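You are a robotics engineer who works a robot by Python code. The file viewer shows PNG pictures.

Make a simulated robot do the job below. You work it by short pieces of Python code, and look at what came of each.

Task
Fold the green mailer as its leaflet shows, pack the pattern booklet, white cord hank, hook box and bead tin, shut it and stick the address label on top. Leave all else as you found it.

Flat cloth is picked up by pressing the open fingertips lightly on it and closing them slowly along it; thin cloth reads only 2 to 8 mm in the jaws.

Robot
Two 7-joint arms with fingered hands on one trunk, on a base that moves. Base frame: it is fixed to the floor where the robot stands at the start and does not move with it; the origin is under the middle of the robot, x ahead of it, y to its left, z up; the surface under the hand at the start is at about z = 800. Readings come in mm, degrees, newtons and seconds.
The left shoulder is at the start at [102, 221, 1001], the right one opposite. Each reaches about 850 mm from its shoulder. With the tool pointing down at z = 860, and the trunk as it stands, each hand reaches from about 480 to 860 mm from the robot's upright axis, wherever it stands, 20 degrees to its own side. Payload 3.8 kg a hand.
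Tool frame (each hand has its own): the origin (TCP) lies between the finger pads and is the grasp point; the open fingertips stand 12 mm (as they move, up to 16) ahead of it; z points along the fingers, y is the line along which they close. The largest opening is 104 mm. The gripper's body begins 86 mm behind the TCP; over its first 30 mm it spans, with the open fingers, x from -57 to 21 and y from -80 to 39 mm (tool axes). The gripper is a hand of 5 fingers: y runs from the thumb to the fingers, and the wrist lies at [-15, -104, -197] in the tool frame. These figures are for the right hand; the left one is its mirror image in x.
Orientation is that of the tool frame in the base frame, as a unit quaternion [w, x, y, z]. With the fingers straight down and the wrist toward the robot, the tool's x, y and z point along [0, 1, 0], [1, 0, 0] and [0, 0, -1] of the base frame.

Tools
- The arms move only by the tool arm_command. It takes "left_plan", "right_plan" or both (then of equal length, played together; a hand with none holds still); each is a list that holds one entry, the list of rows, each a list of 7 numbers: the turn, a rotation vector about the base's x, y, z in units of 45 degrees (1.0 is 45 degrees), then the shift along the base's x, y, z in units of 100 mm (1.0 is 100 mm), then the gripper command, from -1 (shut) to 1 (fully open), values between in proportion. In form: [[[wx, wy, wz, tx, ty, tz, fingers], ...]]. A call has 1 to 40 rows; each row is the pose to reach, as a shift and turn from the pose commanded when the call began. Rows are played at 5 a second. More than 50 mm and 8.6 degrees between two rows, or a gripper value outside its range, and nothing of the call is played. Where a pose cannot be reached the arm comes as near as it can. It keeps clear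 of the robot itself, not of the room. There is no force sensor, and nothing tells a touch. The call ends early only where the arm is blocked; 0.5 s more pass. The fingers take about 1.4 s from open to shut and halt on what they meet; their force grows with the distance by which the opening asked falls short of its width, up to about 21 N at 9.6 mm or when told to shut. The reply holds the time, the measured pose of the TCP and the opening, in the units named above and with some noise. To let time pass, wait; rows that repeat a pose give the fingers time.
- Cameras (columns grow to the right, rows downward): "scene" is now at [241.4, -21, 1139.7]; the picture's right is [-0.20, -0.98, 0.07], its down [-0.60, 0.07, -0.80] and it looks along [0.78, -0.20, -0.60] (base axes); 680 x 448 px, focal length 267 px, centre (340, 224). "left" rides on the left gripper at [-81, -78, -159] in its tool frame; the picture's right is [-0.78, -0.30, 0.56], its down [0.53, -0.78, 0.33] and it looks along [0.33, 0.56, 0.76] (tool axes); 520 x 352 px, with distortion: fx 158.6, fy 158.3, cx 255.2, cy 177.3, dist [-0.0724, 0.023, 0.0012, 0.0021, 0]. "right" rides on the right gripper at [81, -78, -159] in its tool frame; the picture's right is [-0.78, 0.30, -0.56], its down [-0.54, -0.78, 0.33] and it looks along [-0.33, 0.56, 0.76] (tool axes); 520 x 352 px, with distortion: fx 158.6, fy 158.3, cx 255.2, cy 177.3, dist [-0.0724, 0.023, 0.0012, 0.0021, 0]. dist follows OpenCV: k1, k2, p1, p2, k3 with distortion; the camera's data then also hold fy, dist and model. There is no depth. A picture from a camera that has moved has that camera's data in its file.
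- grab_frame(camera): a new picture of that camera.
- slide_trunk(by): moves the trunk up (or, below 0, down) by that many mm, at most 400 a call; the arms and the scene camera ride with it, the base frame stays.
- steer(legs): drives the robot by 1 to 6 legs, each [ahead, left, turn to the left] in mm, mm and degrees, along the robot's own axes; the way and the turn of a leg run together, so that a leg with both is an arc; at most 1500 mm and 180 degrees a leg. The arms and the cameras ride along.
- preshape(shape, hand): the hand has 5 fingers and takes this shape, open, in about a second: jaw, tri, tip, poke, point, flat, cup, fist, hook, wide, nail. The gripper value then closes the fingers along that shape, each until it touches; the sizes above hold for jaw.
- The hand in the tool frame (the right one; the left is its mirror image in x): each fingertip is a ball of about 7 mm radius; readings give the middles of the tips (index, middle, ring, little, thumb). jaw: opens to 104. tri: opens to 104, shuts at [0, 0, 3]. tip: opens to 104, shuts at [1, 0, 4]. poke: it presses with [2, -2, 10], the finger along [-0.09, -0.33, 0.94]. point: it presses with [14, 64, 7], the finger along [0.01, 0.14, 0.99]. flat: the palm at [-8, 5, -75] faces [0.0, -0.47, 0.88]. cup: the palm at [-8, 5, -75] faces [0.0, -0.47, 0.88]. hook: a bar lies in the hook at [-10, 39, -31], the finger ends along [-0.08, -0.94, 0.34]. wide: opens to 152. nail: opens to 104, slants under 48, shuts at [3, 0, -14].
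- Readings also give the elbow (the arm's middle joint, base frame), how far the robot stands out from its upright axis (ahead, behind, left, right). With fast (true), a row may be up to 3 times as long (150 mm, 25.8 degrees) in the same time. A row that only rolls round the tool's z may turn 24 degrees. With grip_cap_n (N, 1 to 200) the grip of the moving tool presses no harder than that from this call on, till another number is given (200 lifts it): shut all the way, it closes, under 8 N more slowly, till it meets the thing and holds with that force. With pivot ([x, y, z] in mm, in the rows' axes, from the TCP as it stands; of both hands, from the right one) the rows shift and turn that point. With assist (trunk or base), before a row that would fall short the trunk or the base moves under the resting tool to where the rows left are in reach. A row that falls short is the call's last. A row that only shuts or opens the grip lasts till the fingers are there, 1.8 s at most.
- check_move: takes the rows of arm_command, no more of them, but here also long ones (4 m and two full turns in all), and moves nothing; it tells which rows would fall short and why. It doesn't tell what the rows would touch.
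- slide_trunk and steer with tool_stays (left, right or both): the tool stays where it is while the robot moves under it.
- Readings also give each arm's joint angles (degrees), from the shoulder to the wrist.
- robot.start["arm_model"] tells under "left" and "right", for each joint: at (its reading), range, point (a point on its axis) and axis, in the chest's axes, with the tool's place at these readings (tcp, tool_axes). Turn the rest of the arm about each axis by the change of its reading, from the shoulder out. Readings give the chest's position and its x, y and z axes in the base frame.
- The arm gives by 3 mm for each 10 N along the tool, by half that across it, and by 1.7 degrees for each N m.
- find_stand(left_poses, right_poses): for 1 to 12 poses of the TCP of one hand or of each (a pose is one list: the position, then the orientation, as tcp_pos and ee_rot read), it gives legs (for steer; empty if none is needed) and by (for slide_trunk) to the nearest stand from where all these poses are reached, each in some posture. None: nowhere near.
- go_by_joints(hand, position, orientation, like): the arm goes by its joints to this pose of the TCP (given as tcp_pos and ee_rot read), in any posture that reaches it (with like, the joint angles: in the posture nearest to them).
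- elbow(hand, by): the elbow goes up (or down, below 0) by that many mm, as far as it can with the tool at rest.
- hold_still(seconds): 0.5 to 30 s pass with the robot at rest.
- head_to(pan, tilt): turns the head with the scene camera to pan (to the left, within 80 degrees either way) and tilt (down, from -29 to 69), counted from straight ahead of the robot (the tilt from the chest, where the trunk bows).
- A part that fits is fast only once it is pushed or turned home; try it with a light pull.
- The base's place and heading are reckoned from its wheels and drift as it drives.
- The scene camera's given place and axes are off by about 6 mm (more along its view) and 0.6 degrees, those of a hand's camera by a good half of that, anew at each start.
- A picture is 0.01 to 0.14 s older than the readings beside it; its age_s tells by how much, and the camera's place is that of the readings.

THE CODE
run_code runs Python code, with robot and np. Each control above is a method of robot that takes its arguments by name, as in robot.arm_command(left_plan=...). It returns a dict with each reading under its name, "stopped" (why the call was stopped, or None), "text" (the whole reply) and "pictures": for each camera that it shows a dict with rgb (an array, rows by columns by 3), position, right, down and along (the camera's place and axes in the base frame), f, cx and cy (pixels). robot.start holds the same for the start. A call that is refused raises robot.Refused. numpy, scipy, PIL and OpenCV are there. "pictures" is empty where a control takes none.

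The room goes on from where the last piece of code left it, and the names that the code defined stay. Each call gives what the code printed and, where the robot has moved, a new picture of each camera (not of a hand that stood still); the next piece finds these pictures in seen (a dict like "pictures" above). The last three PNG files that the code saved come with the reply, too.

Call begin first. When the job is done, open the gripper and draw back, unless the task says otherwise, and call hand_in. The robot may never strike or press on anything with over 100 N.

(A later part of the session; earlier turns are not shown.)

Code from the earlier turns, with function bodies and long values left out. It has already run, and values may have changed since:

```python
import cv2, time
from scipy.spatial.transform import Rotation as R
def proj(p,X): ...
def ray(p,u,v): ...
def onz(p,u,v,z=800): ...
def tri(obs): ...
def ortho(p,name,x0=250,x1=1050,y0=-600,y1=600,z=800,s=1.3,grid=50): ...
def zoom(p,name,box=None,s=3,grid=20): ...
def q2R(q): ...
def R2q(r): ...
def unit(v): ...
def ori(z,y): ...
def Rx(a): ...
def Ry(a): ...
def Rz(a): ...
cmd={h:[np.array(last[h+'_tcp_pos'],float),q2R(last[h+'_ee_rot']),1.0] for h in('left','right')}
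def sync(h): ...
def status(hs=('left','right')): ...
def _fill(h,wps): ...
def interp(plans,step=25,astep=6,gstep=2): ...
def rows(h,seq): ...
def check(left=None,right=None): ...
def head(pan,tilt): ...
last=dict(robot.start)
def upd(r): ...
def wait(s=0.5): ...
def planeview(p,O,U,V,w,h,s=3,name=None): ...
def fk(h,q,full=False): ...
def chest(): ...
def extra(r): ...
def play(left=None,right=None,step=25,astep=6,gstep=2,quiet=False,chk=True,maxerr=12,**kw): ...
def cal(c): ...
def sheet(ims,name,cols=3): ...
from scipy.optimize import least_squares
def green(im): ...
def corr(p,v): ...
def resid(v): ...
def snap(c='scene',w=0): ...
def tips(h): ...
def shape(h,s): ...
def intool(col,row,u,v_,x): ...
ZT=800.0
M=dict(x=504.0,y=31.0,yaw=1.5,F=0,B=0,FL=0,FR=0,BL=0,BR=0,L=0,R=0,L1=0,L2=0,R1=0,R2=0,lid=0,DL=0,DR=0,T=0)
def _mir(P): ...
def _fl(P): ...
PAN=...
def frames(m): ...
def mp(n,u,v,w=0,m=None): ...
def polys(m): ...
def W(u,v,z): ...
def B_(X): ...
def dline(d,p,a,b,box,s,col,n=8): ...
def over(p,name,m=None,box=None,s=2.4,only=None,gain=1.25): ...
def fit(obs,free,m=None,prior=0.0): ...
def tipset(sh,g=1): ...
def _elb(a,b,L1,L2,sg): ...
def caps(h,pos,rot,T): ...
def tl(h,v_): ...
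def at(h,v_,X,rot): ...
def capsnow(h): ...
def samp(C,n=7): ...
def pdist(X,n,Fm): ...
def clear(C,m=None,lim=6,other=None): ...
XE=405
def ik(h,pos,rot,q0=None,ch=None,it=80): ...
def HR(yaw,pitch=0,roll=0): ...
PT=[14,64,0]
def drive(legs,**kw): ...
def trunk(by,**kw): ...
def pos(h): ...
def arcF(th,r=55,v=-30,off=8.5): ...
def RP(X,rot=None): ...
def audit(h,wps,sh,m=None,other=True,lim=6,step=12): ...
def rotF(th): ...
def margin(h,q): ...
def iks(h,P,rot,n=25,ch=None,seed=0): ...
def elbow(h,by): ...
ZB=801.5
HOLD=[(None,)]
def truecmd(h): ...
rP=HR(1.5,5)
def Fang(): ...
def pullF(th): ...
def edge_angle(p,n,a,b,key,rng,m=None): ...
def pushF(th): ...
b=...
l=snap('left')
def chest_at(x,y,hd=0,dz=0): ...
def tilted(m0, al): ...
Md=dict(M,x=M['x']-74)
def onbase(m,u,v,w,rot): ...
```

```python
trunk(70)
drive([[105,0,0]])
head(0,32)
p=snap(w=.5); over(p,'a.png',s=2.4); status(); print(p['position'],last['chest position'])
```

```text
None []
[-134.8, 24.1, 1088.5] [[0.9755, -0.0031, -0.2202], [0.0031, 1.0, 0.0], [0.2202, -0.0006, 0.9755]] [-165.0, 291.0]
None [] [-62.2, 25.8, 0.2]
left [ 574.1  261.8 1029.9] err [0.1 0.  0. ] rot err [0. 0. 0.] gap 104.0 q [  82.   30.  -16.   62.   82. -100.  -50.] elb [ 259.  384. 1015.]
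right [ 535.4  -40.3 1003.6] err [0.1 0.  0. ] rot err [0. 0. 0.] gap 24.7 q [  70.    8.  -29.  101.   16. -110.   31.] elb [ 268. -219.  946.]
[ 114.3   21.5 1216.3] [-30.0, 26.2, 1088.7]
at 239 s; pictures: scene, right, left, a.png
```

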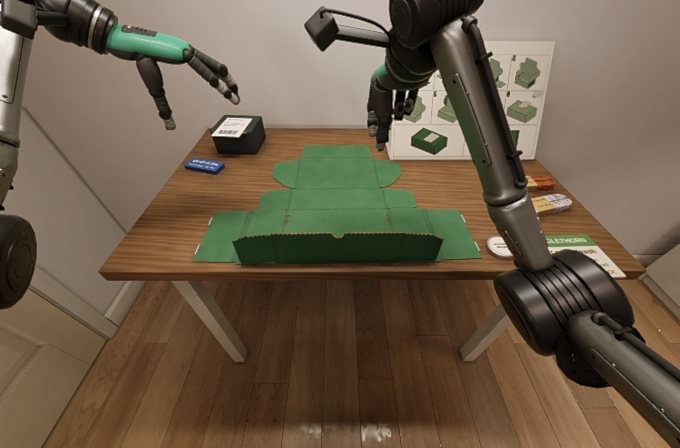

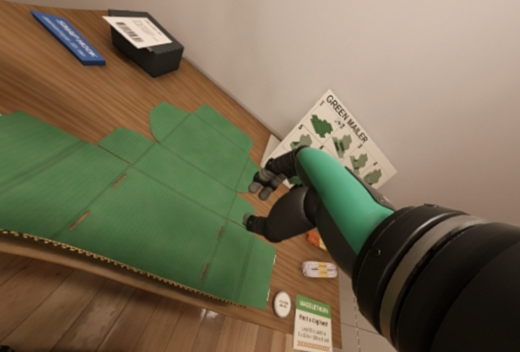

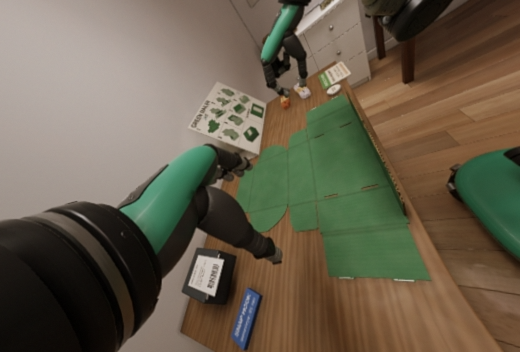

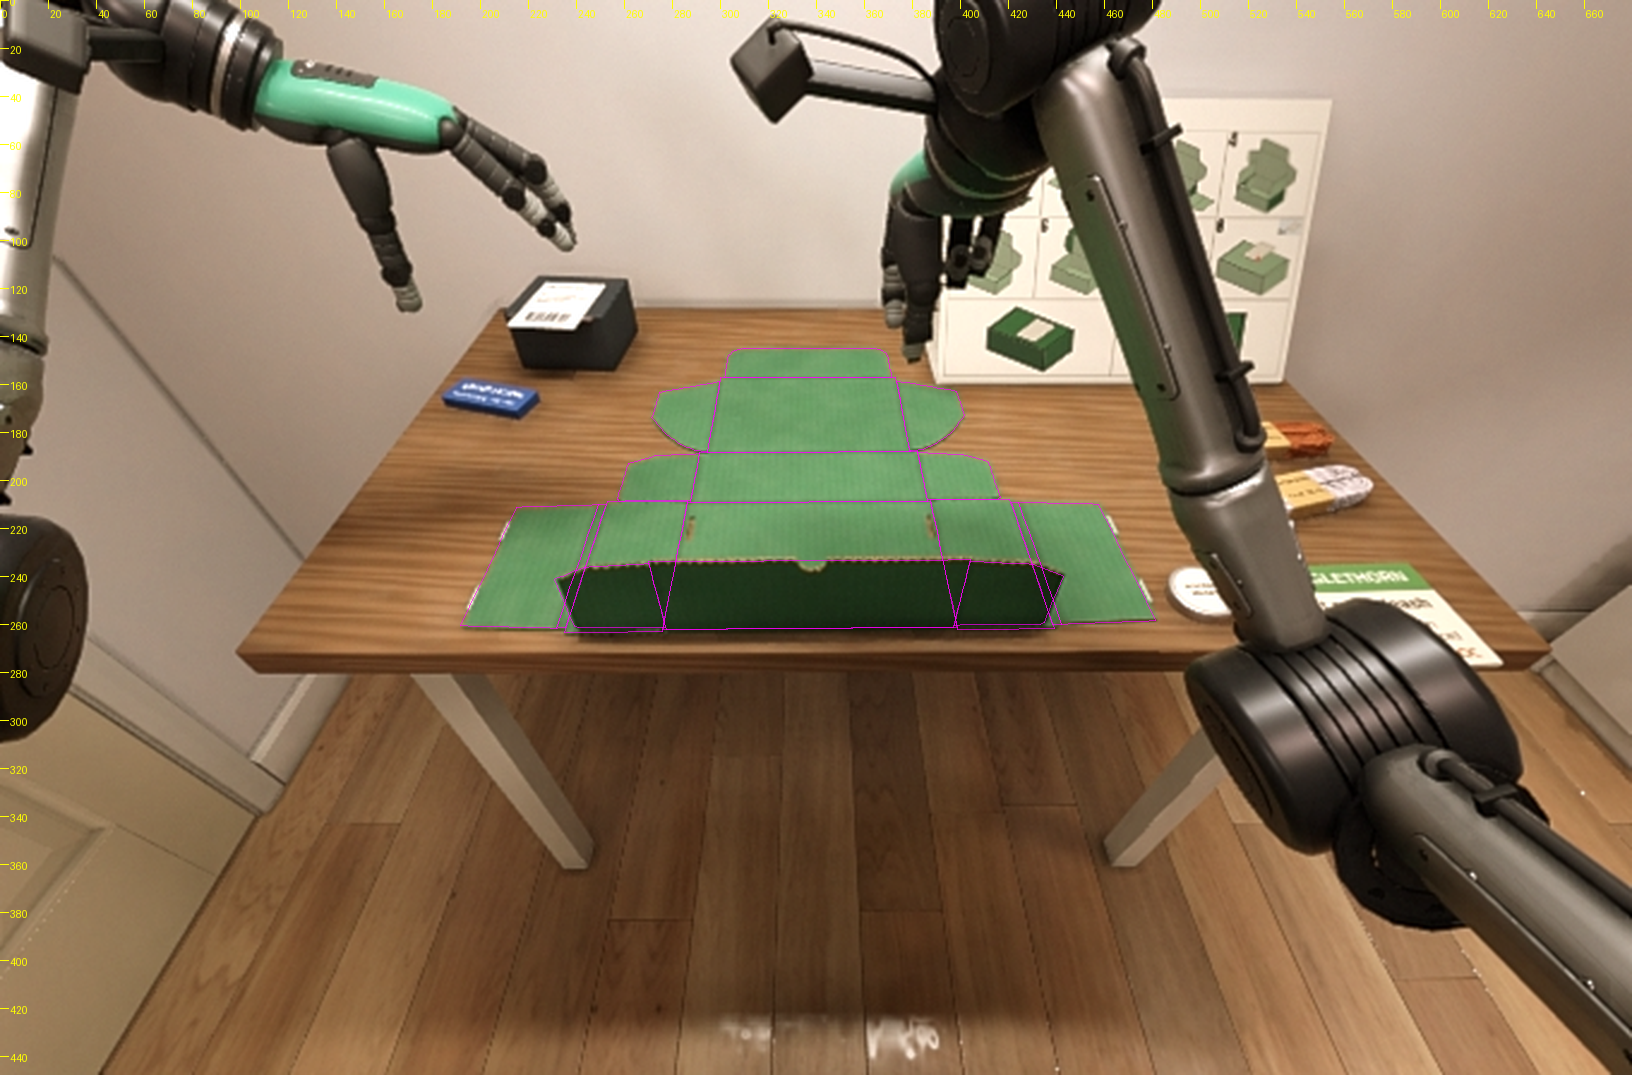

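```python
drive([[25,0,0]])
shape('right','jaw'); shape('left','point')
rH=HR(8,0)
def RH(m,w,u=-11,v=20): return onbase(m,u,v,w,rH)
print(clear(caps('right',*RH(M,12.5),tipset('jaw',.55)),M))
play(right=[(*RH(M,130),.55)]); wait(1)
play(right=[RH(M,25)]); 
for w_ in (15,13,11,10):
    play(right=[RH(M,w_)],quiet=True); wait(.5); print(w_,pos('right')-cmd['right'][0],tips('right')[:,2])
pr=snap('right'); over(pr,'a.png',s=2.6)
```

```text
None [] [-37.0, 24.4, -0.0]
right jaw 96.5 [[6.6, 55.2, 3.9], [-10.7, 55.3, 4.9], [-28.5, 53.1, 1.4], [-42.4, 47.0, -14.2], [-0.7, -57.8, 2.9]]
left point 0.1 [[-13.9, 62.2, 2.6], [9.4, -8.0, -51.1], [25.0, -10.9, -57.2], [38.1, -10.3, -60.4], [-18.5, 37.9, -23.1]]
{'base': ('thumb2', 0.2), 'table': ('thumb2', 2.5)}
right [492.8  48.9 930.1] err [ 0.3 -1.8 -1.4] rot err [-0.  -0.  -0.2] gap 79.8 q [  73.   14.  -51.  106.   31. -104.   50.] elb [ 295. -240.  950.]
right [492.3  50.9 825.5] err [-0.2  0.2 -1. ] rot err [ 0.   0.  -0.2] gap 81.4 q [ 62.  17. -57. 106.  23. -93.  52.] elb [ 259. -261.  905.]
15 [ 0.4  0.8 -0.7] [811.9 812.  815.4 830.9 812.6]
13 [ 0.2  0.3 -0.1] [810.7 810.9 814.3 829.9 810.9]
11 [ 0.1 -0.   1.5] [810.5 810.7 814.  829.5 810.6]
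10 [ 0.  -0.3  2.7] [810.8 811.1 814.4 830.  810.7]
at 252 s; pictures: scene, right, left, a.png
```

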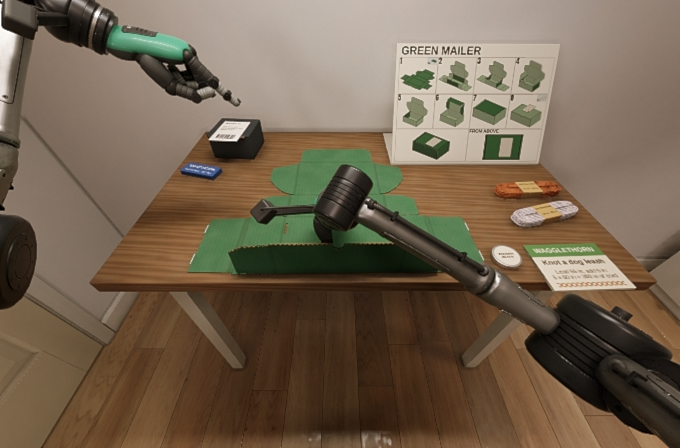

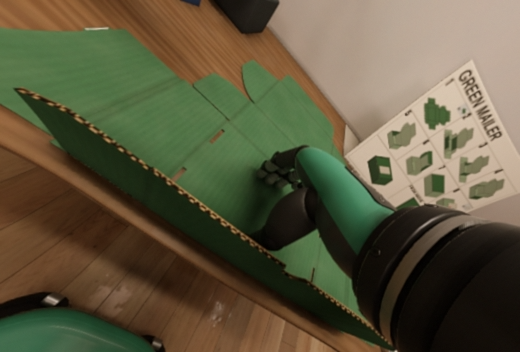

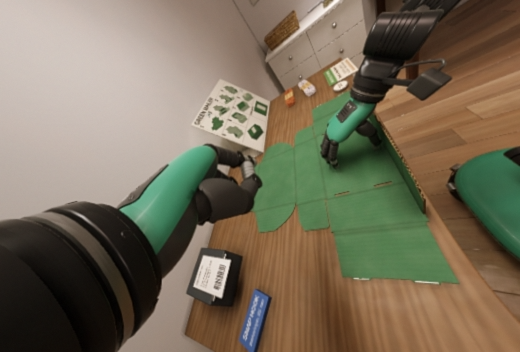

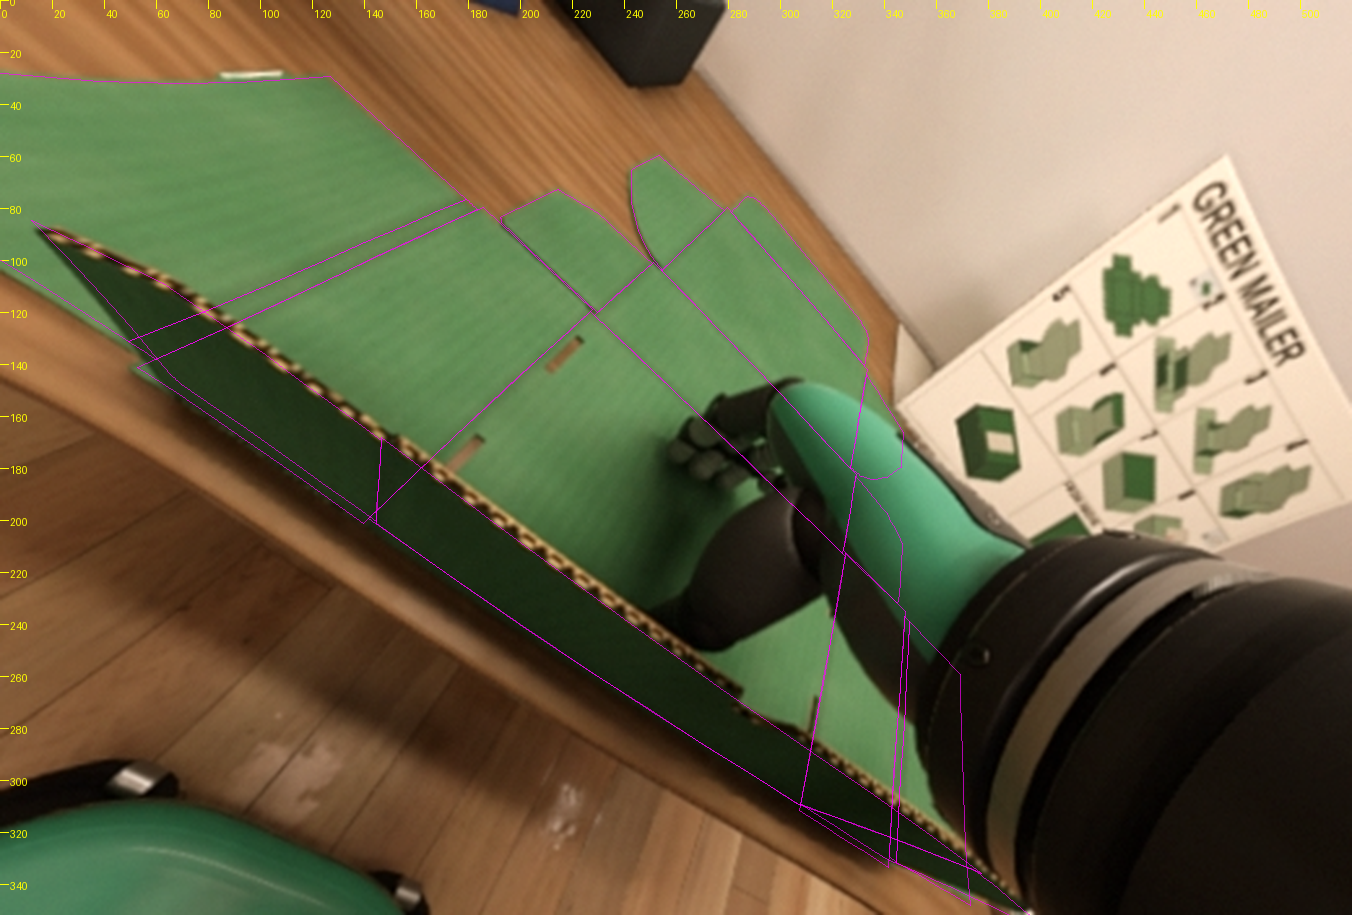

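```python
Md=dict(M,x=M['x']-74,y=M['y']-1.0)
play(right=[RH(Md,10)],step=6)
p=snap(w=.5); pl=snap('left'); over(p,'a.png',Md,box=(140,100,540,360),s=4); over(pl,'b.png',Md,s=2.6)
```

```text
right [420.4  48.3 814.8] err [ 1.9 -1.4  3.3] rot err [-0.1 -0.3 -0.1] gap 78.5 q [ 56.  21. -61. 120.  19. -99.  59.] elb [ 236. -274.  884.]
at 256 s; pictures: scene, right, a.png, b.png
```

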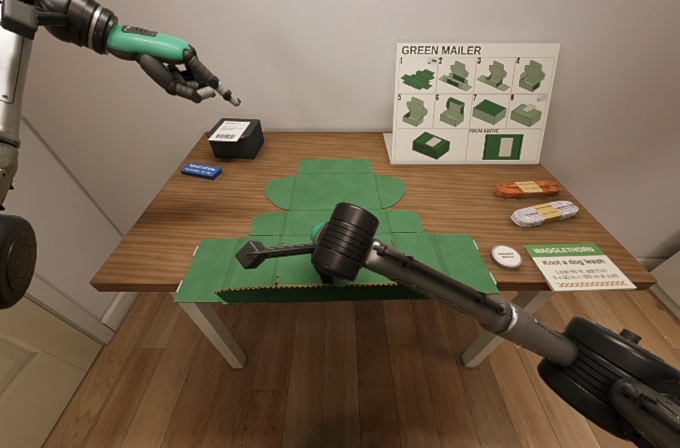

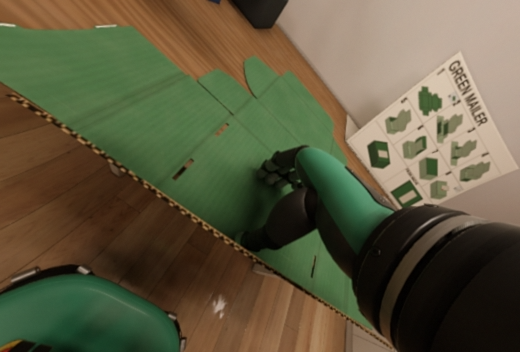

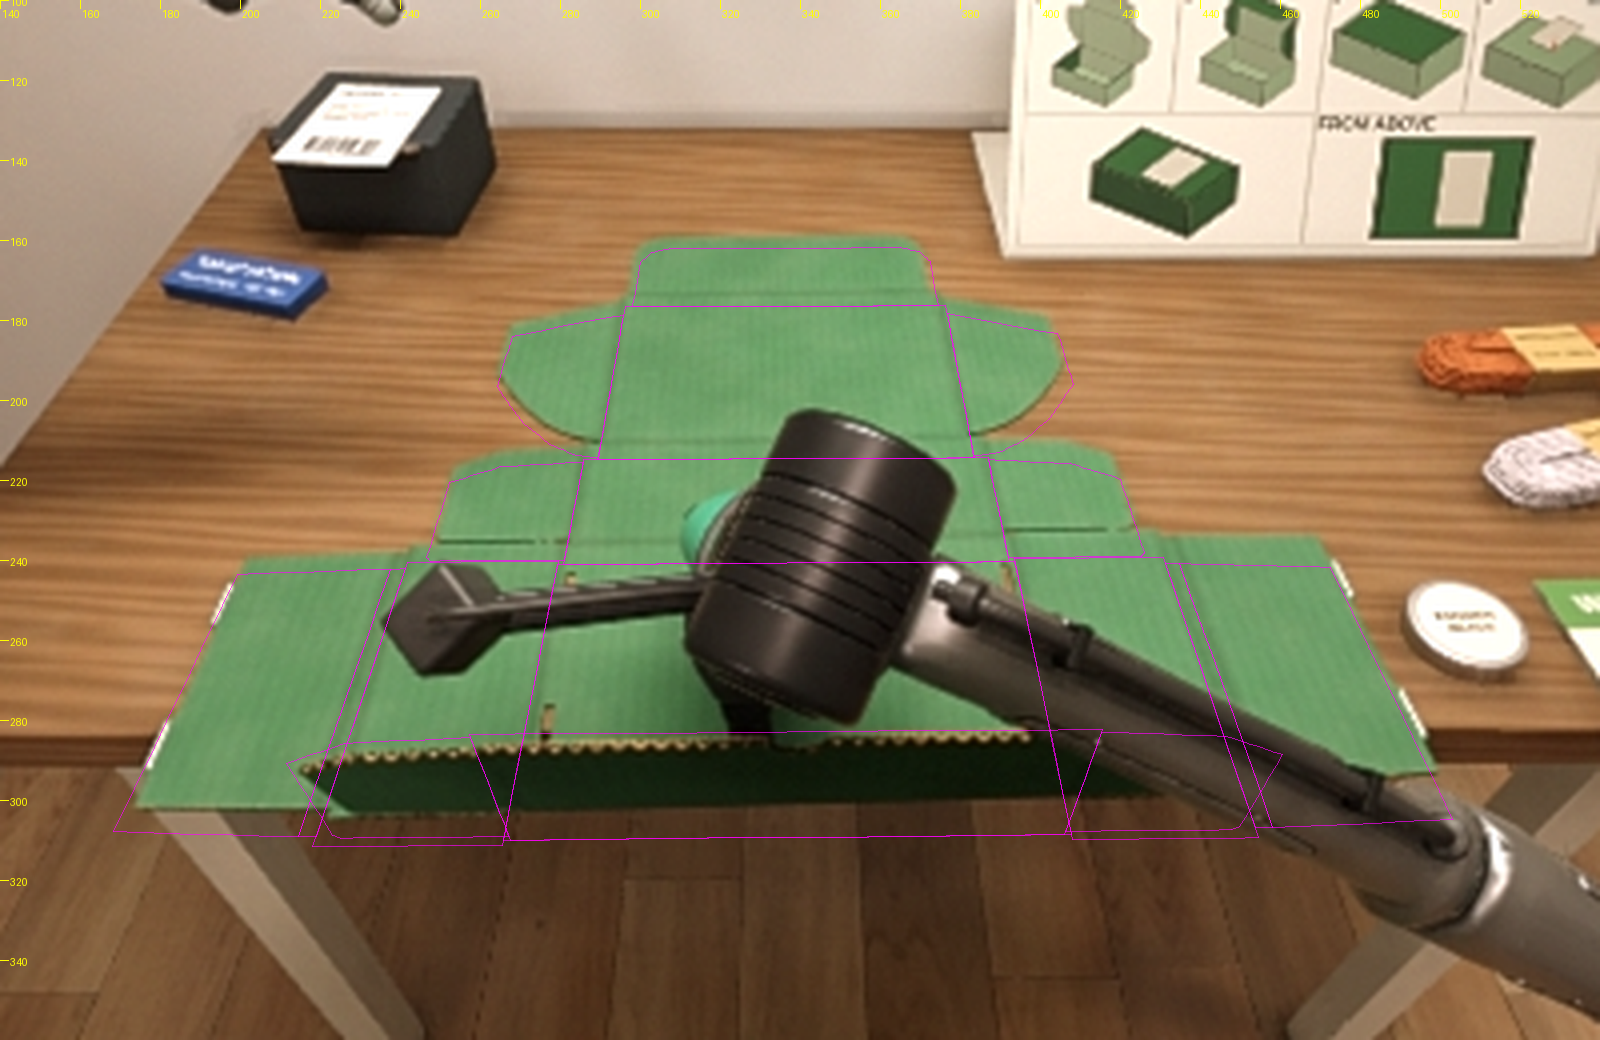

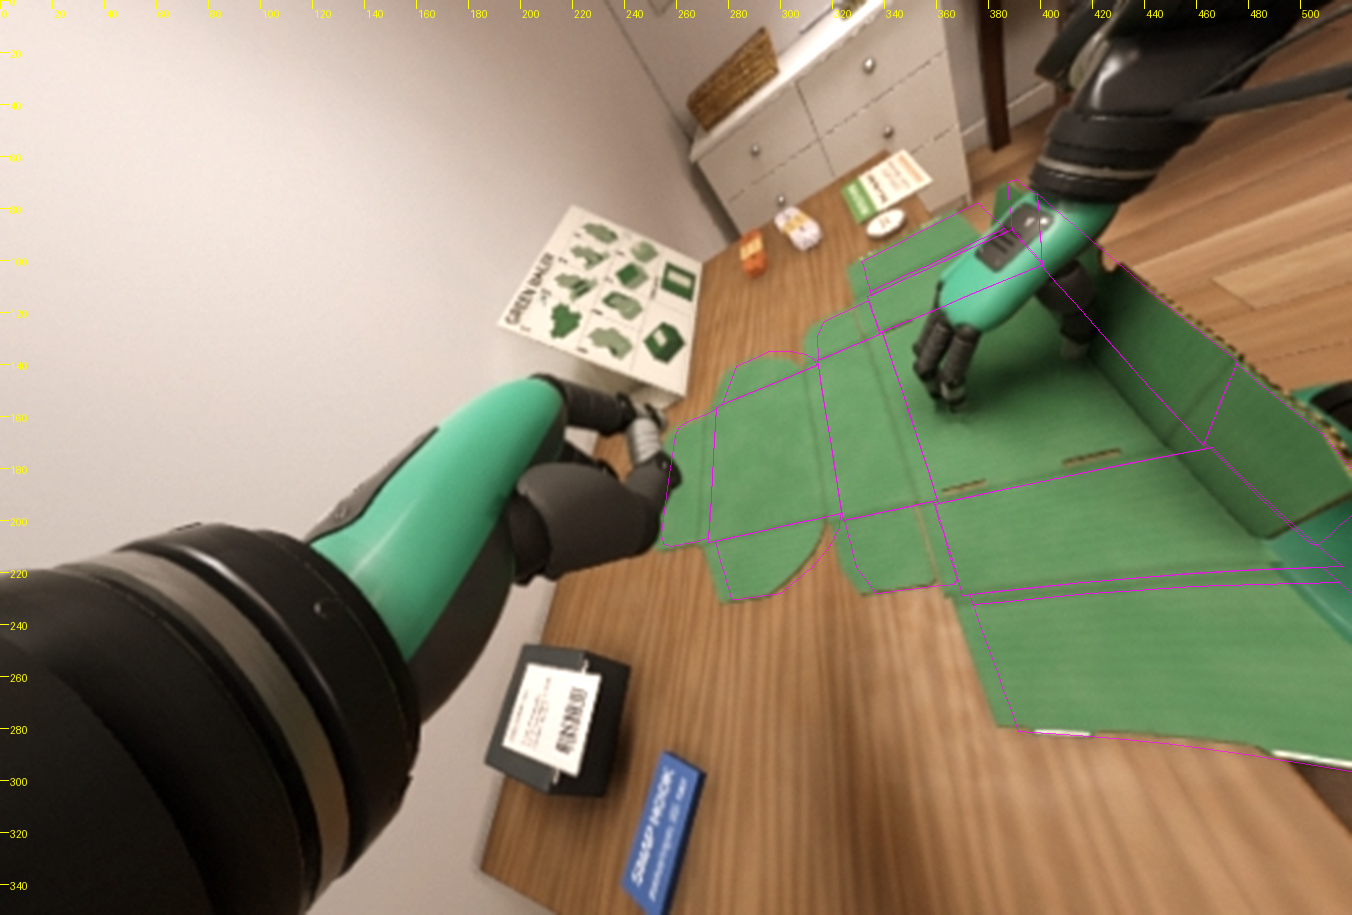

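```python
def classes(p):
    a=p['rgb'].astype(np.float32)+1; r,g,b=a[...,0],a[...,1],a[...,2]; gr=(g-r)/(g+r)
    teal=((b-r)/(b+r)>0.09)&(g>50); dark=(a.max(-1)<75)&(gr<0.08)&(gr>-0.14)
    return gr,cv2.dilate((teal|dark).astype(np.uint8),np.ones((3,3),np.uint8))
def autofit(ps,free,m=None,ks=(10,6,4,3,3),only=None,prior=0.05,verbose=True):
    m=dict(m or M); CL=[classes(p) for p in ps]; x00=np.array([m.get(k,0) for k in free],float)
    for K in ks:
        Fm=frames(m); PL=polys(m); obs=[]
        for p,(gr,bad) in zip(ps,CL):
            mask=np.zeros(gr.shape,np.uint8)
            for n,P in PL.items():
                Q=np.concatenate([np.linspace(P[i],P[(i+1)%len(P)],6) for i in range(len(P))]); uv=proj(p,Q)
                if np.abs(uv).max()<2500: cv2.fillPoly(mask,[np.round((uv-.5)*16).astype(np.int32)],1,shift=4)
            for n in (only or PAN):
                P=np.array([(*q,0) for q in PAN[n][3]]); A,t=Fm[n]; cen=P.mean(0)
                for i in range(len(P)):
                    a,b=P[i],P[(i+1)%len(P)]; L=np.linalg.norm(b-a)
                    if L<12: continue
                    for tt in np.arange(6,L-3,10)/L:
                        X=a+(b-a)*tt; Xw=A@X+t; d=Xw-p['position']
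                        if d@p['along']<0.45*np.linalg.norm(d): continue
                        u=proj(p,Xw); e=proj(p,A@(X+(b-a)/L)+t)-u; nr=unit([e[1],-e[0]])
                        if nr@(proj(p,A@(X+(cen-X)*.05)+t)-u)>0: nr=-nr
                        ss=np.arange(-K-2,K+2.1,.5); U=(u+ss[:,None]*nr-.5).astype(np.float32)
                        if U.min()<1 or U[:,0].max()>gr.shape[1]-2 or U[:,1].max()>gr.shape[0]-2: continue
                        o=(u+2.5*nr).astype(int)
                        if mask[o[1],o[0]]: continue
                        g=cv2.remap(gr,U[None,:,0],U[None,:,1],cv2.INTER_LINEAR)[0]; bd=cv2.remap(bad,U[None,:,0],U[None,:,1],cv2.INTER_NEAREST)[0]
                        th=0.0; c=[j for j in range(4,len(ss)-5) if g[j]>=th>g[j+1] and g[j-3]>.07 and g[j+4]<-.03 and not bd[j+4] and not bd[j-4]]
                        if not c: continue
                        j=min(c,key=lambda j:abs(ss[j])); s_=ss[j]+.5*(g[j]-th)/(g[j]-g[j+1]); obs.append((p,n,X,u+s_*nr,nr))
        def f(x):
            mm=dict(m); mm.update(zip(free,x)); Fm=frames(mm)
            return np.r_[[(proj(p,Fm[n][0]@X+Fm[n][1])-u)@nr for p,n,X,u,nr in obs],(x-x00)*prior]
        s_=least_squares(f,np.array([m.get(k,0) for k in free],float),loss='soft_l1',f_scale=.7,max_nfev=15); m.update({k:round(float(a),1) for k,a in zip(free,s_.x)})
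    if verbose: print('fit',{k:m[k] for k in free},'n',len(obs),'rms',round(float(np.sqrt(np.mean(f(s_.x)[:len(obs)]**2))),2))
    return m
m=dict(Md,x=444,F=80)
autofit([p],['x','y','yaw','F'],m); autofit([pl],['x','y','yaw','F'],m); pr=snap('right'); autofit([pr],['x','y','yaw','F'],m)
M=autofit([p,pl,pr],['x','y','yaw','F'],m); over(pl,'b.png',s=2.6); print(B_(tips('right')))
```

```text
fit {'x': 446.5, 'y': 28.1, 'yaw': 2.7, 'F': 71.0} n 140 rms 0.31
fit {'x': 446.5, 'y': 27.3, 'yaw': 2.6, 'F': 78.2} n 141 rms 0.46
fit {'x': 451.4, 'y': 28.0, 'yaw': 2.6, 'F': 75.6} n 131 rms 0.83
fit {'x': 447.2, 'y': 27.7, 'yaw': 2.7, 'F': 77.9} n 387 rms 0.66
[[ 20.4  33.5 811.1]
 [ 22.1  17.1 811.3]
 [ 24.4   1.  814.7]
 [ 27.1 -15.1 830.3]
 [-68.8  16.8 810.7]]
at 256 s; pictures: b.png
```

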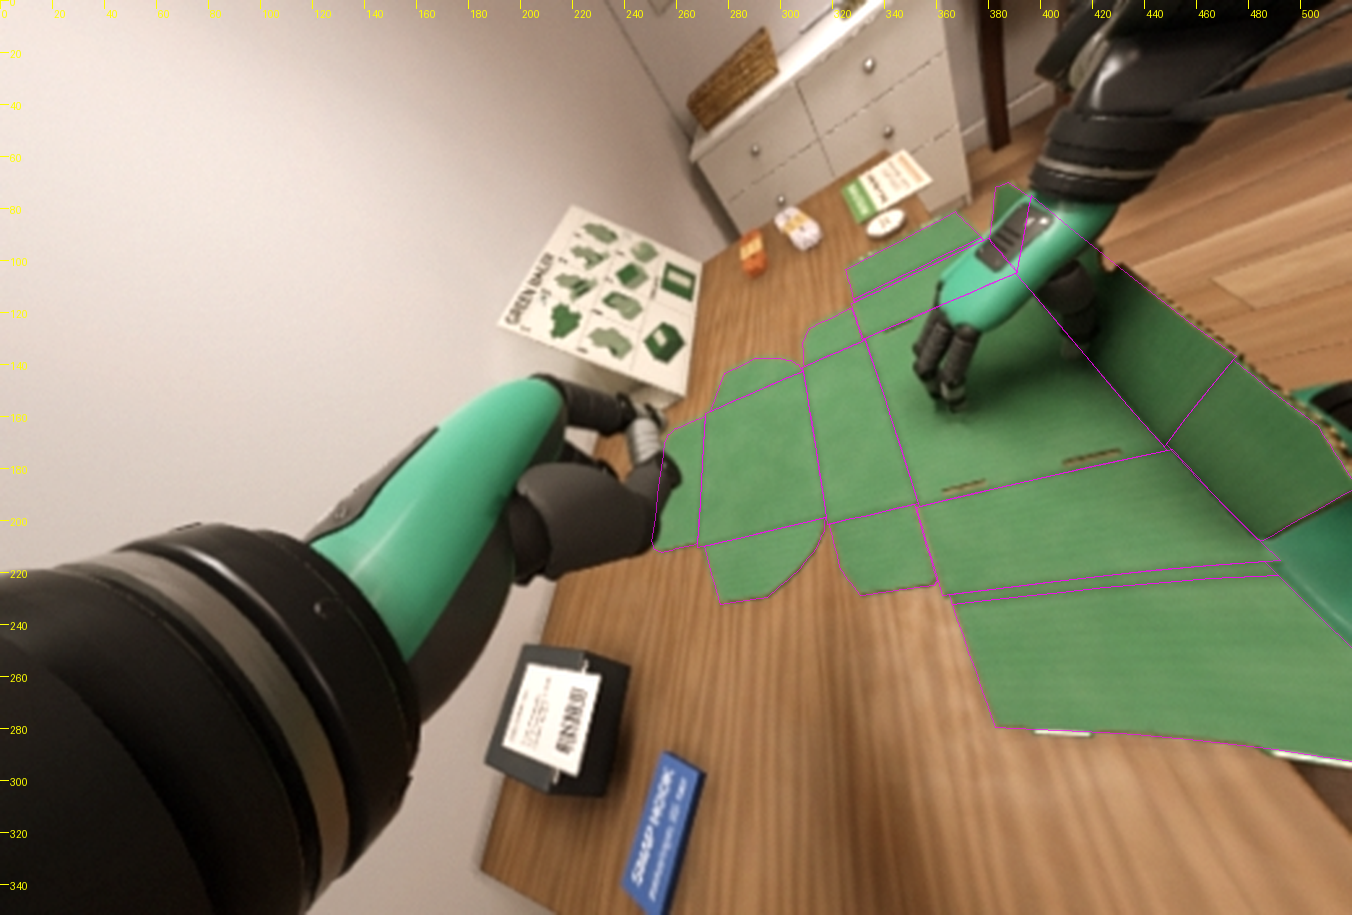

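```python
c=cmd['right'][0]
play(right=[(c+[0,0,2],),(c+[-14,0,2],)],step=4,quiet=True)
pl=snap('left',w=.5); p=snap(); M=autofit([p,pl],['x','y','yaw','F'],dict(M,x=M['x']-13))
play(right=[(cmd['right'][0]+[0,0,6],),RH(M,19,-14),RH(M,11.5,-14)],step=6)
Mf=dict(M)
play(right=[RH(tilted(Mf,a),11.5,-14) for a in (3,6,9,12)],step=6,astep=2)
pl=snap('left',w=.7); p=snap(); m=autofit([p,pl],['x','y','z','yaw','pitch','F','B','lid'],tilted(Mf,12)); print(tilted(Mf,12))
over(pl,'b.png',m,s=2.6)
```

```text
fit {'x': 431.4, 'y': 27.2, 'yaw': 2.8, 'F': 79.7} n 282 rms 0.36
right [419.2  45.6 814.3] err [ 2.8 -0.9  1.3] rot err [-0.2 -0.1 -0.1] gap 81.9 q [ 56.  22. -61. 121.  20. -98.  58.] elb [ 237. -280.  888.]
right [414.9  45.8 816.4] err [ 1.4 -0.6  1.1] rot err [-0.1  0.1 -0. ] gap 81.3 q [ 54.  26. -67. 127.   6. -94.  62.] elb [ 226. -300.  882.]
fit {'x': 427.3, 'y': 26.7, 'z': 5.4, 'yaw': 2.9, 'pitch': -10.8, 'F': 85.4, 'B': -0.2, 'lid': -1.7} n 227 rms 0.5
{'x': np.float64(430.5112291231458), 'y': np.float64(27.2), 'yaw': 2.8, 'F': 79.7, 'B': 0, 'FL': 0, 'FR': 0, 'BL': 0, 'BR': 0, 'L': 0, 'R': 0, 'L1': 0, 'L2': 0, 'R1': 0, 'R2': 0, 'lid': 0, 'DL': 0, 'DR': 0, 'T': 0, 'z': np.float64(5.456090038689581), 'pitch': -12}
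at 262 s; pictures: scene, right, b.png
```

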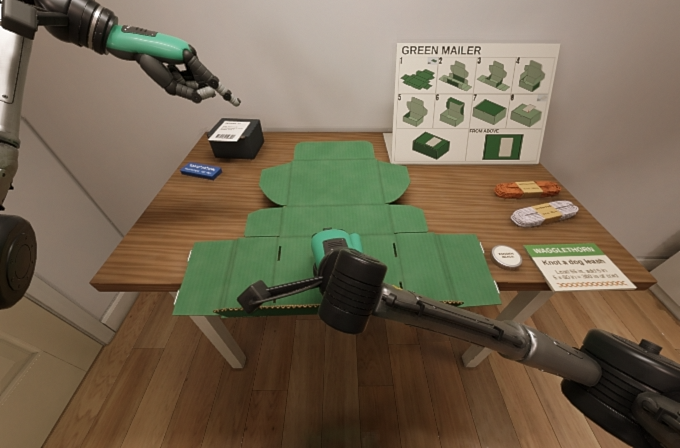

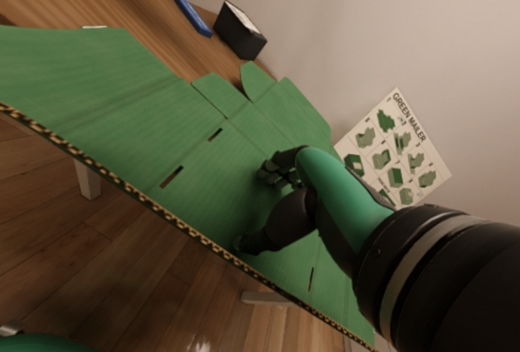

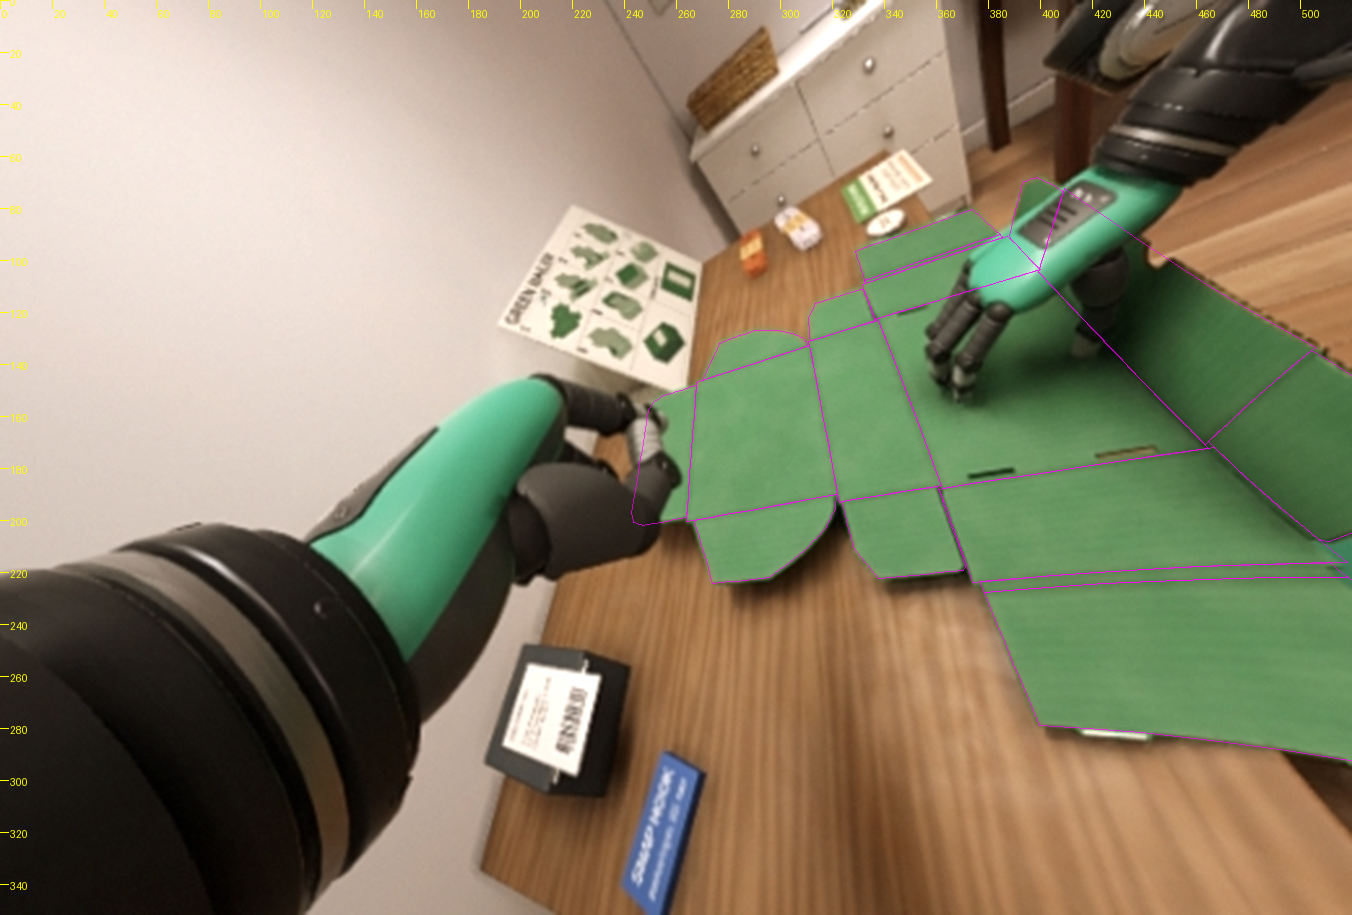

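```python
play(right=[RH(tilted(Mf,a),11.5,-14) for a in (15,18,21,24,27,30,33)],step=6,astep=3)
pl=snap('left',w=.7); p=snap(); mt=autofit([p,pl],['x','y','z','yaw','pitch','F','B','lid'],dict(tilted(Mf,33),F=85)); print(tilted(Mf,33))
over(pl,'b.png',mt,s=2.6)
def LP(X,rot): return (at('left',PT,X,rot),rot)
for yw in(-88,-95):
  for pit in (48,55,62):
    rot=HR(yw,pit); print(yw,pit,clear(caps('left',*LP(mp('B',138,88,-18,mt),rot),tipset('point')),mt,lim=15),ik('left',*LP(mp('B',138,88,-18,mt),rot)))
```

```text
right [407.   45.6 818.7] err [-0.4 -0.7  1. ] rot err [-0.1  0.3  0.3] gap 82.4 q [ 51.  30. -80. 131. -24. -88.  71.] elb [ 204. -320.  873.]
fit {'x': 423.3, 'y': 25.7, 'z': 13.0, 'yaw': 3.1, 'pitch': -29.9, 'F': 82.1, 'B': 2.2, 'lid': -2.6} n 217 rms 0.87
{'x': np.float64(426.3239444412366), 'y': np.float64(27.2), 'yaw': 2.8, 'F': 79.7, 'B': 0, 'FL': 0, 'FR': 0, 'BL': 0, 'BR': 0, 'L': 0, 'R': 0, 'L1': 0, 'L2': 0, 'R1': 0, 'R2': 0, 'lid': 0, 'DL': 0, 'DR': 0, 'T': 0, 'z': np.float64(14.136476376314818), 'pitch': -33}
-88 48 {'B': ('index1', -3.7), 'BL': ('index1', -8.2), 'L2': ('cam', 10.3), 'lid': ('index2', 4.0), 'DL': ('index1', -0.3)} (array([ 54.4,  17.4,  -5.3,  50.7, 101.8, -95.2, -87.8]), 0.04547009882310693, array([240.8, 332.2, 890.3]))
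-88 55 {'B': ('index1', 0.1), 'BL': ('index1', -3.5), 'L2': ('cam', 2.4), 'lid': ('index2', 7.5), 'DL': ('index1', 3.5), 'table': ('wrist', 5.5)} (array([ 55.2,  15.3,  -3.1,  43.9, 105. , -96.9, -92.8]), 0.0055818211179886595, array([245.2, 322.6, 891.2]))
-88 62 {'B': ('index1', 3.9), 'BL': ('index1', 0.7), 'L2': ('cam', 9.5), 'lid': ('index2', 10.5), 'DL': ('index1', 7.6), 'table': ('wrist', -25.8)} (array([ 57.3,  13.1,  -1.2,  35. , 107.9, -99.5, -98.3]), 0.17089799611328507, array([253.8, 312.9, 897.5]))
-95 48 {'B': ('index1', -2.7), 'BL': ('index1', -4.4), 'lid': ('index2', 3.3), 'DL': ('index1', -2.2)} (array([  66.7,   15.3,   -9.5,   30.5,  100.3, -102.9,  -96.8]), 0.018531270498009605, array([278.9, 319.8, 936.6]))
-95 55 {'B': ('index1', 1.4), 'BL': ('index1', -0.8), 'lid': ('index2', 7.0), 'DL': ('index1', 2.0), 'table': ('wrist', 5.5)} (array([  73.8,   12.8,   -8.7,   12. ,  101.6, -105.9, -106.7]), 1.2637963569607258, array([299.5, 307. , 972.1]))
-95 62 {'B': ('index1', 5.4), 'BL': ('index1', 3.0), 'lid': ('index2', 10.0), 'DL': ('index1', 6.5), 'table': ('wrist', -25.8)} (array([  75. ,   11.7,   -5.9,    4.8,  103.6, -108.7, -110.7]), 13.083818897761413, array([281.9, 308.1, 936.3]))
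at 264 s; pictures: scene, right, b.png
```

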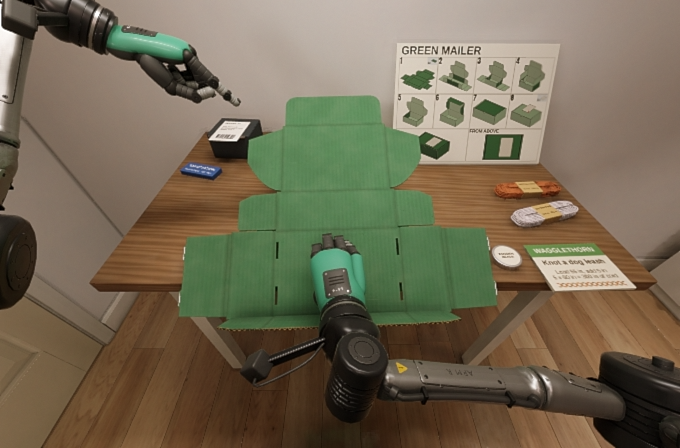

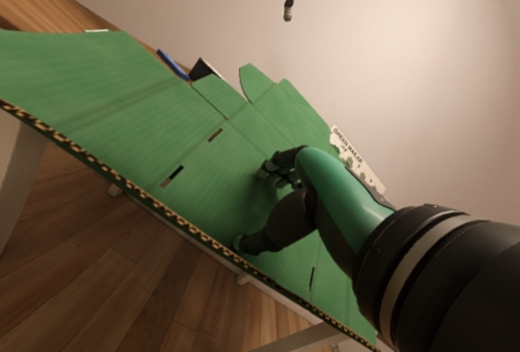

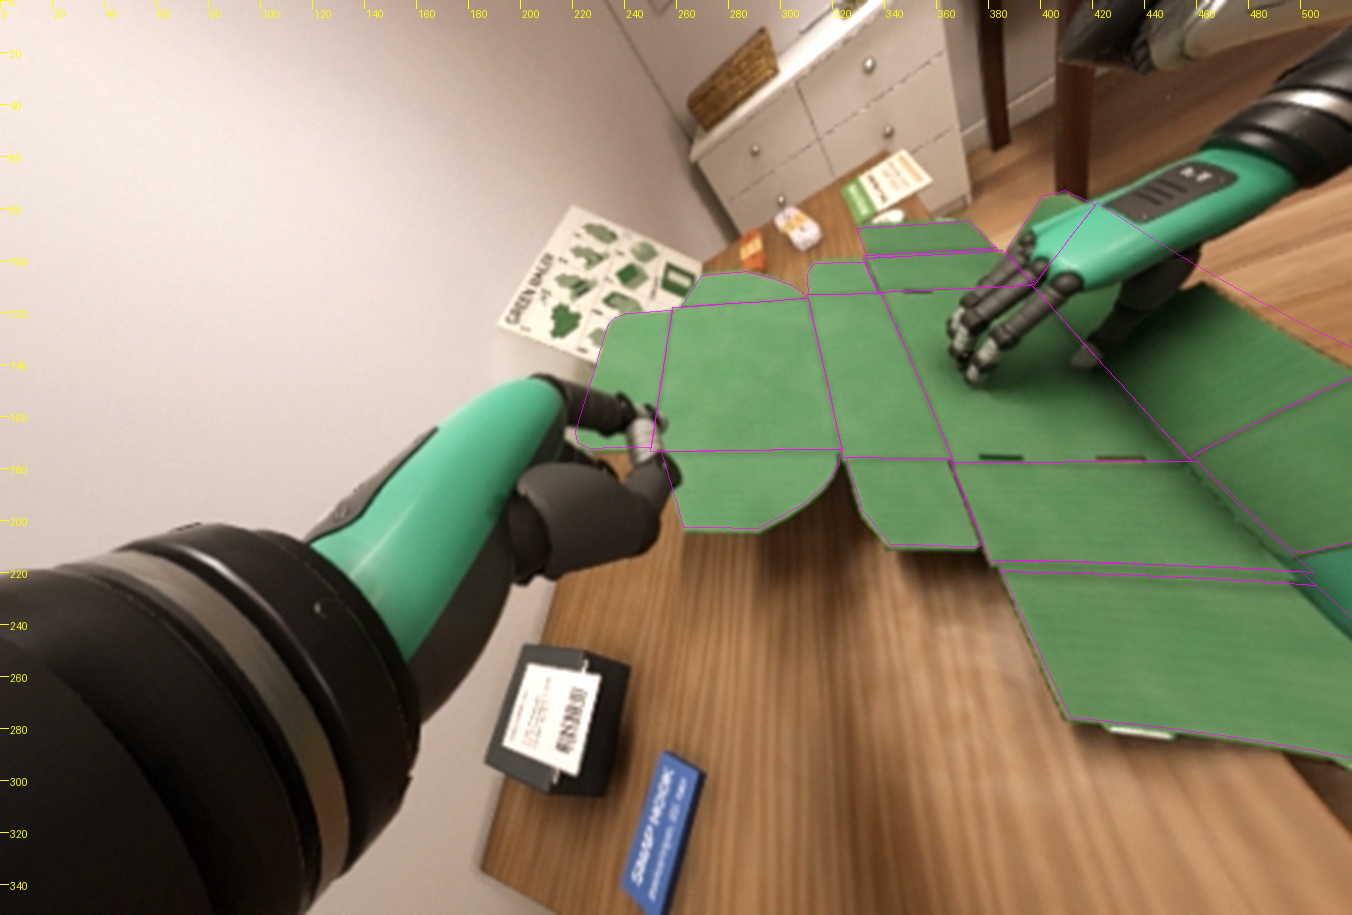

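```python
mt['F']=80
res=[]
for u in(140,150,160,170):
 for dep in(18,24,30):
  for yw in(-82,-88,-93):
   for pit in(42,48):
    for roll in(-20,0,20):
      rot=HR(yw,pit,roll); P,_=LP(mp('B',u,92,-dep,mt),rot); c=clear(caps('left',P,rot,tipset('point')),mt,lim=40)
      tb=c.pop('table',('',40))[1]; res.append((min(min(v[1] for v in c.values()),tb-20),u,dep,yw,pit,roll,tb,{k:v for k,v in c.items() if v[1]<10}))
res.sort(key=lambda a:-a[0]+a[2]*.6)
for r_ in res[:12]: print(r_)
```

```text
(7.4, 170, 24, -93, 48, -20, 31.6, {'DL': ('index1', 7.4)})
(6.300000000000001, 160, 24, -88, 48, -20, 26.3, {'DL': ('index1', 6.6)})
(6.300000000000001, 160, 24, -93, 48, -20, 26.3, {'DL': ('index1', 7.9)})
(5.9, 170, 24, -88, 48, -20, 31.6, {'DL': ('palm', 5.9)})
(2.3, 150, 18, -93, 48, -20, 26.0, {'B': ('index2', 8.4), 'lid': ('index2', 6.5), 'DL': ('index1', 2.3)})
(1.9, 160, 18, -93, 48, -20, 31.3, {'lid': ('index2', 6.1), 'DL': ('index1', 1.9)})
(5.0, 160, 24, -82, 48, -20, 26.3, {'DL': ('index1', 5.0)})
(1.4, 170, 18, -93, 48, -20, 36.7, {'lid': ('index2', 5.7), 'DL': ('index1', 1.4)})
(8.6, 150, 30, -93, 42, -20, 30.6, {'DL': ('palm', 8.6)})
(4.7, 140, 24, -93, 42, -20, 30.4, {'B': ('index1', 9.5), 'lid': ('index1', 9.6), 'DL': ('palm', 4.7)})
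(1.0, 150, 18, -88, 48, -20, 26.0, {'B': ('index2', 7.6), 'BL': ('index2', 9.7), 'lid': ('index2', 6.0), 'DL': ('index1', 1.0)})
(0.6999999999999993, 140, 18, -88, 48, -20, 20.7, {'B': ('index2', 4.9), 'BL': ('index1', 4.6), 'lid': ('index2', 6.4), 'DL': ('index1', 1.5)})
at 264 s; pictures: none, as the robot has not moved
```

```python
def arm_clear(h,m=None):
    # forearm and elbow against the mailer and the table
    c,C=chest(); _,_,pts,_=fk(h,last[h+'_joint angles'],True); pts=pts@C.T+c
    return clear([('forearm',pts[4],pts[5],30),('elbow',pts[3],pts[3],65),('fore0',pts[3],pts[4],35),('wristhouse',pts[5],pts[5],55)],m,lim=40)
rot=HR(-85,46); tipL=mp('B',160,92,-26,mt); print(tipL)
w=[LP(tipL+[0,135,120],HR(-80,30)),LP(tipL+[-5,135,3],rot)]
audit('left',w,'point',mt,lim=20)
play(left=w,right=HOLD); print(arm_clear('left',mt))
w=[LP(tipL,rot)]; audit('left',w,'point',mt,lim=20)
play(left=w,right=HOLD,step=15); print(arm_clear('left',mt))
pl=snap('left',w=.5); over(pl,'b.png',mt,s=2.6)
```

```text
[569.  125.7 875. ]
audit 19 {}
CHECK (10 rows): left hand would fall short: row 10 (row 10: the arm is stretched; short by 14.0 mm and 2.0 degrees; the last pose is in reach with the trunk moved by -100.0 mm; with assist the robot looks for a place from which the rows are in reach)
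left fingertips at the last pose, as now bent (base frame): [[566.0, 262.0, 870.0], [581.0, 353.0, 865.0], [596.0, 360.0, 866.0], [608.0, 364.0, 869.0], [558.0, 302.0, 871.0]]
right fingertips at the last pose, as now bent (base frame): [[448.0, 60.0, 838.0], [451.0, 43.0, 839.0], [453.0, 28.0, 844.0], [448.0, 12.0, 859.0], [371.0, 37.0, 788.0]]
Traceback (most recent call last):
  File "code42", line 9, in <module>
    play(left=w,right=HOLD); print(arm_clear('left',mt))
    ~~~~^^^^^^^^^^^^^^^^^^^
  File "code9", line 9, in play
    print('CHECK (%d rows):'%len(idx),t); raise RuntimeError('not in reach, nothing moved')
                                          ^^^^^^^^^^^^^^^^^^^^^^^^^^^^^^^^^^^^^^^^^^^^^^^^^
RuntimeError: not in reach, nothing moved
at 264 s; pictures: scene
```

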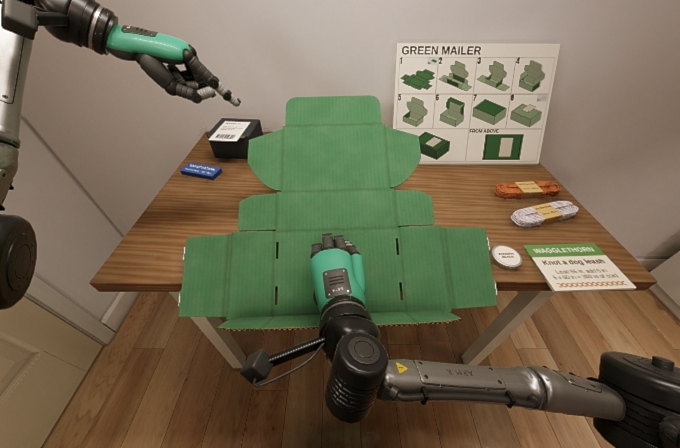

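```python
rot=HR(-83,45)
w=[LP(tipL+[-5,125,120],HR(-65,28)),LP(tipL+[-8,118,3],HR(-68,42))]
audit('left',w,'point',mt,lim=20)
play(left=w,right=HOLD); print(arm_clear('left',mt))
w=[LP(tipL+[-3,60,0],HR(-76,44)),LP(tipL,rot)]; audit('left',w,'point',mt,lim=20)
play(left=w,right=HOLD,step=15); print(arm_clear('left',mt))
pl=snap('left',w=.5); over(pl,'b.png',mt,s=2.6)
```

```text
audit 19 {}
left [556.7 293.5 832.7] err [ 0.6  0.4 -2.5] rot err [0.1 0.3 0.4] gap 0.1 q [ 42.  28.   8.  68.  98. -87. -77.] elb [183. 388. 869.]
right [407.3  44.4 818.5] err [-0.1 -1.9  0.8] rot err [-0.2  0.4  0.2] gap 80.7 q [ 51.  30. -80. 131. -24. -88.  70.] elb [ 204. -320.  873.]
{}
audit 12 {'BL': (('index1', 9.7), 11), 'DL': (('index1', -5.6), 11), 'B': (('index1', 9.5), 11), 'lid': (('index2', 6.7), 11), 'L2': (('cam', 19.7), 11)}
left [577.8 172.7 829. ] err [ 0.5  0.4 -0.7] rot err [-0.2  0.3  0.1] gap 0.1 q [ 55.  17.  -2.  53.  96. -92. -84.] elb [241. 329. 890.]
right [407.2  44.2 818.7] err [-0.2 -2.1  1. ] rot err [-0.2  0.3  0.1] gap 80.7 q [ 51.  30. -80. 131. -24. -88.  71.] elb [ 204. -320.  873.]
{'L2': ('forearm', 39.5), 'table': ('wristhouse', 39.0)}
at 270 s; pictures: scene, left, b.png
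```

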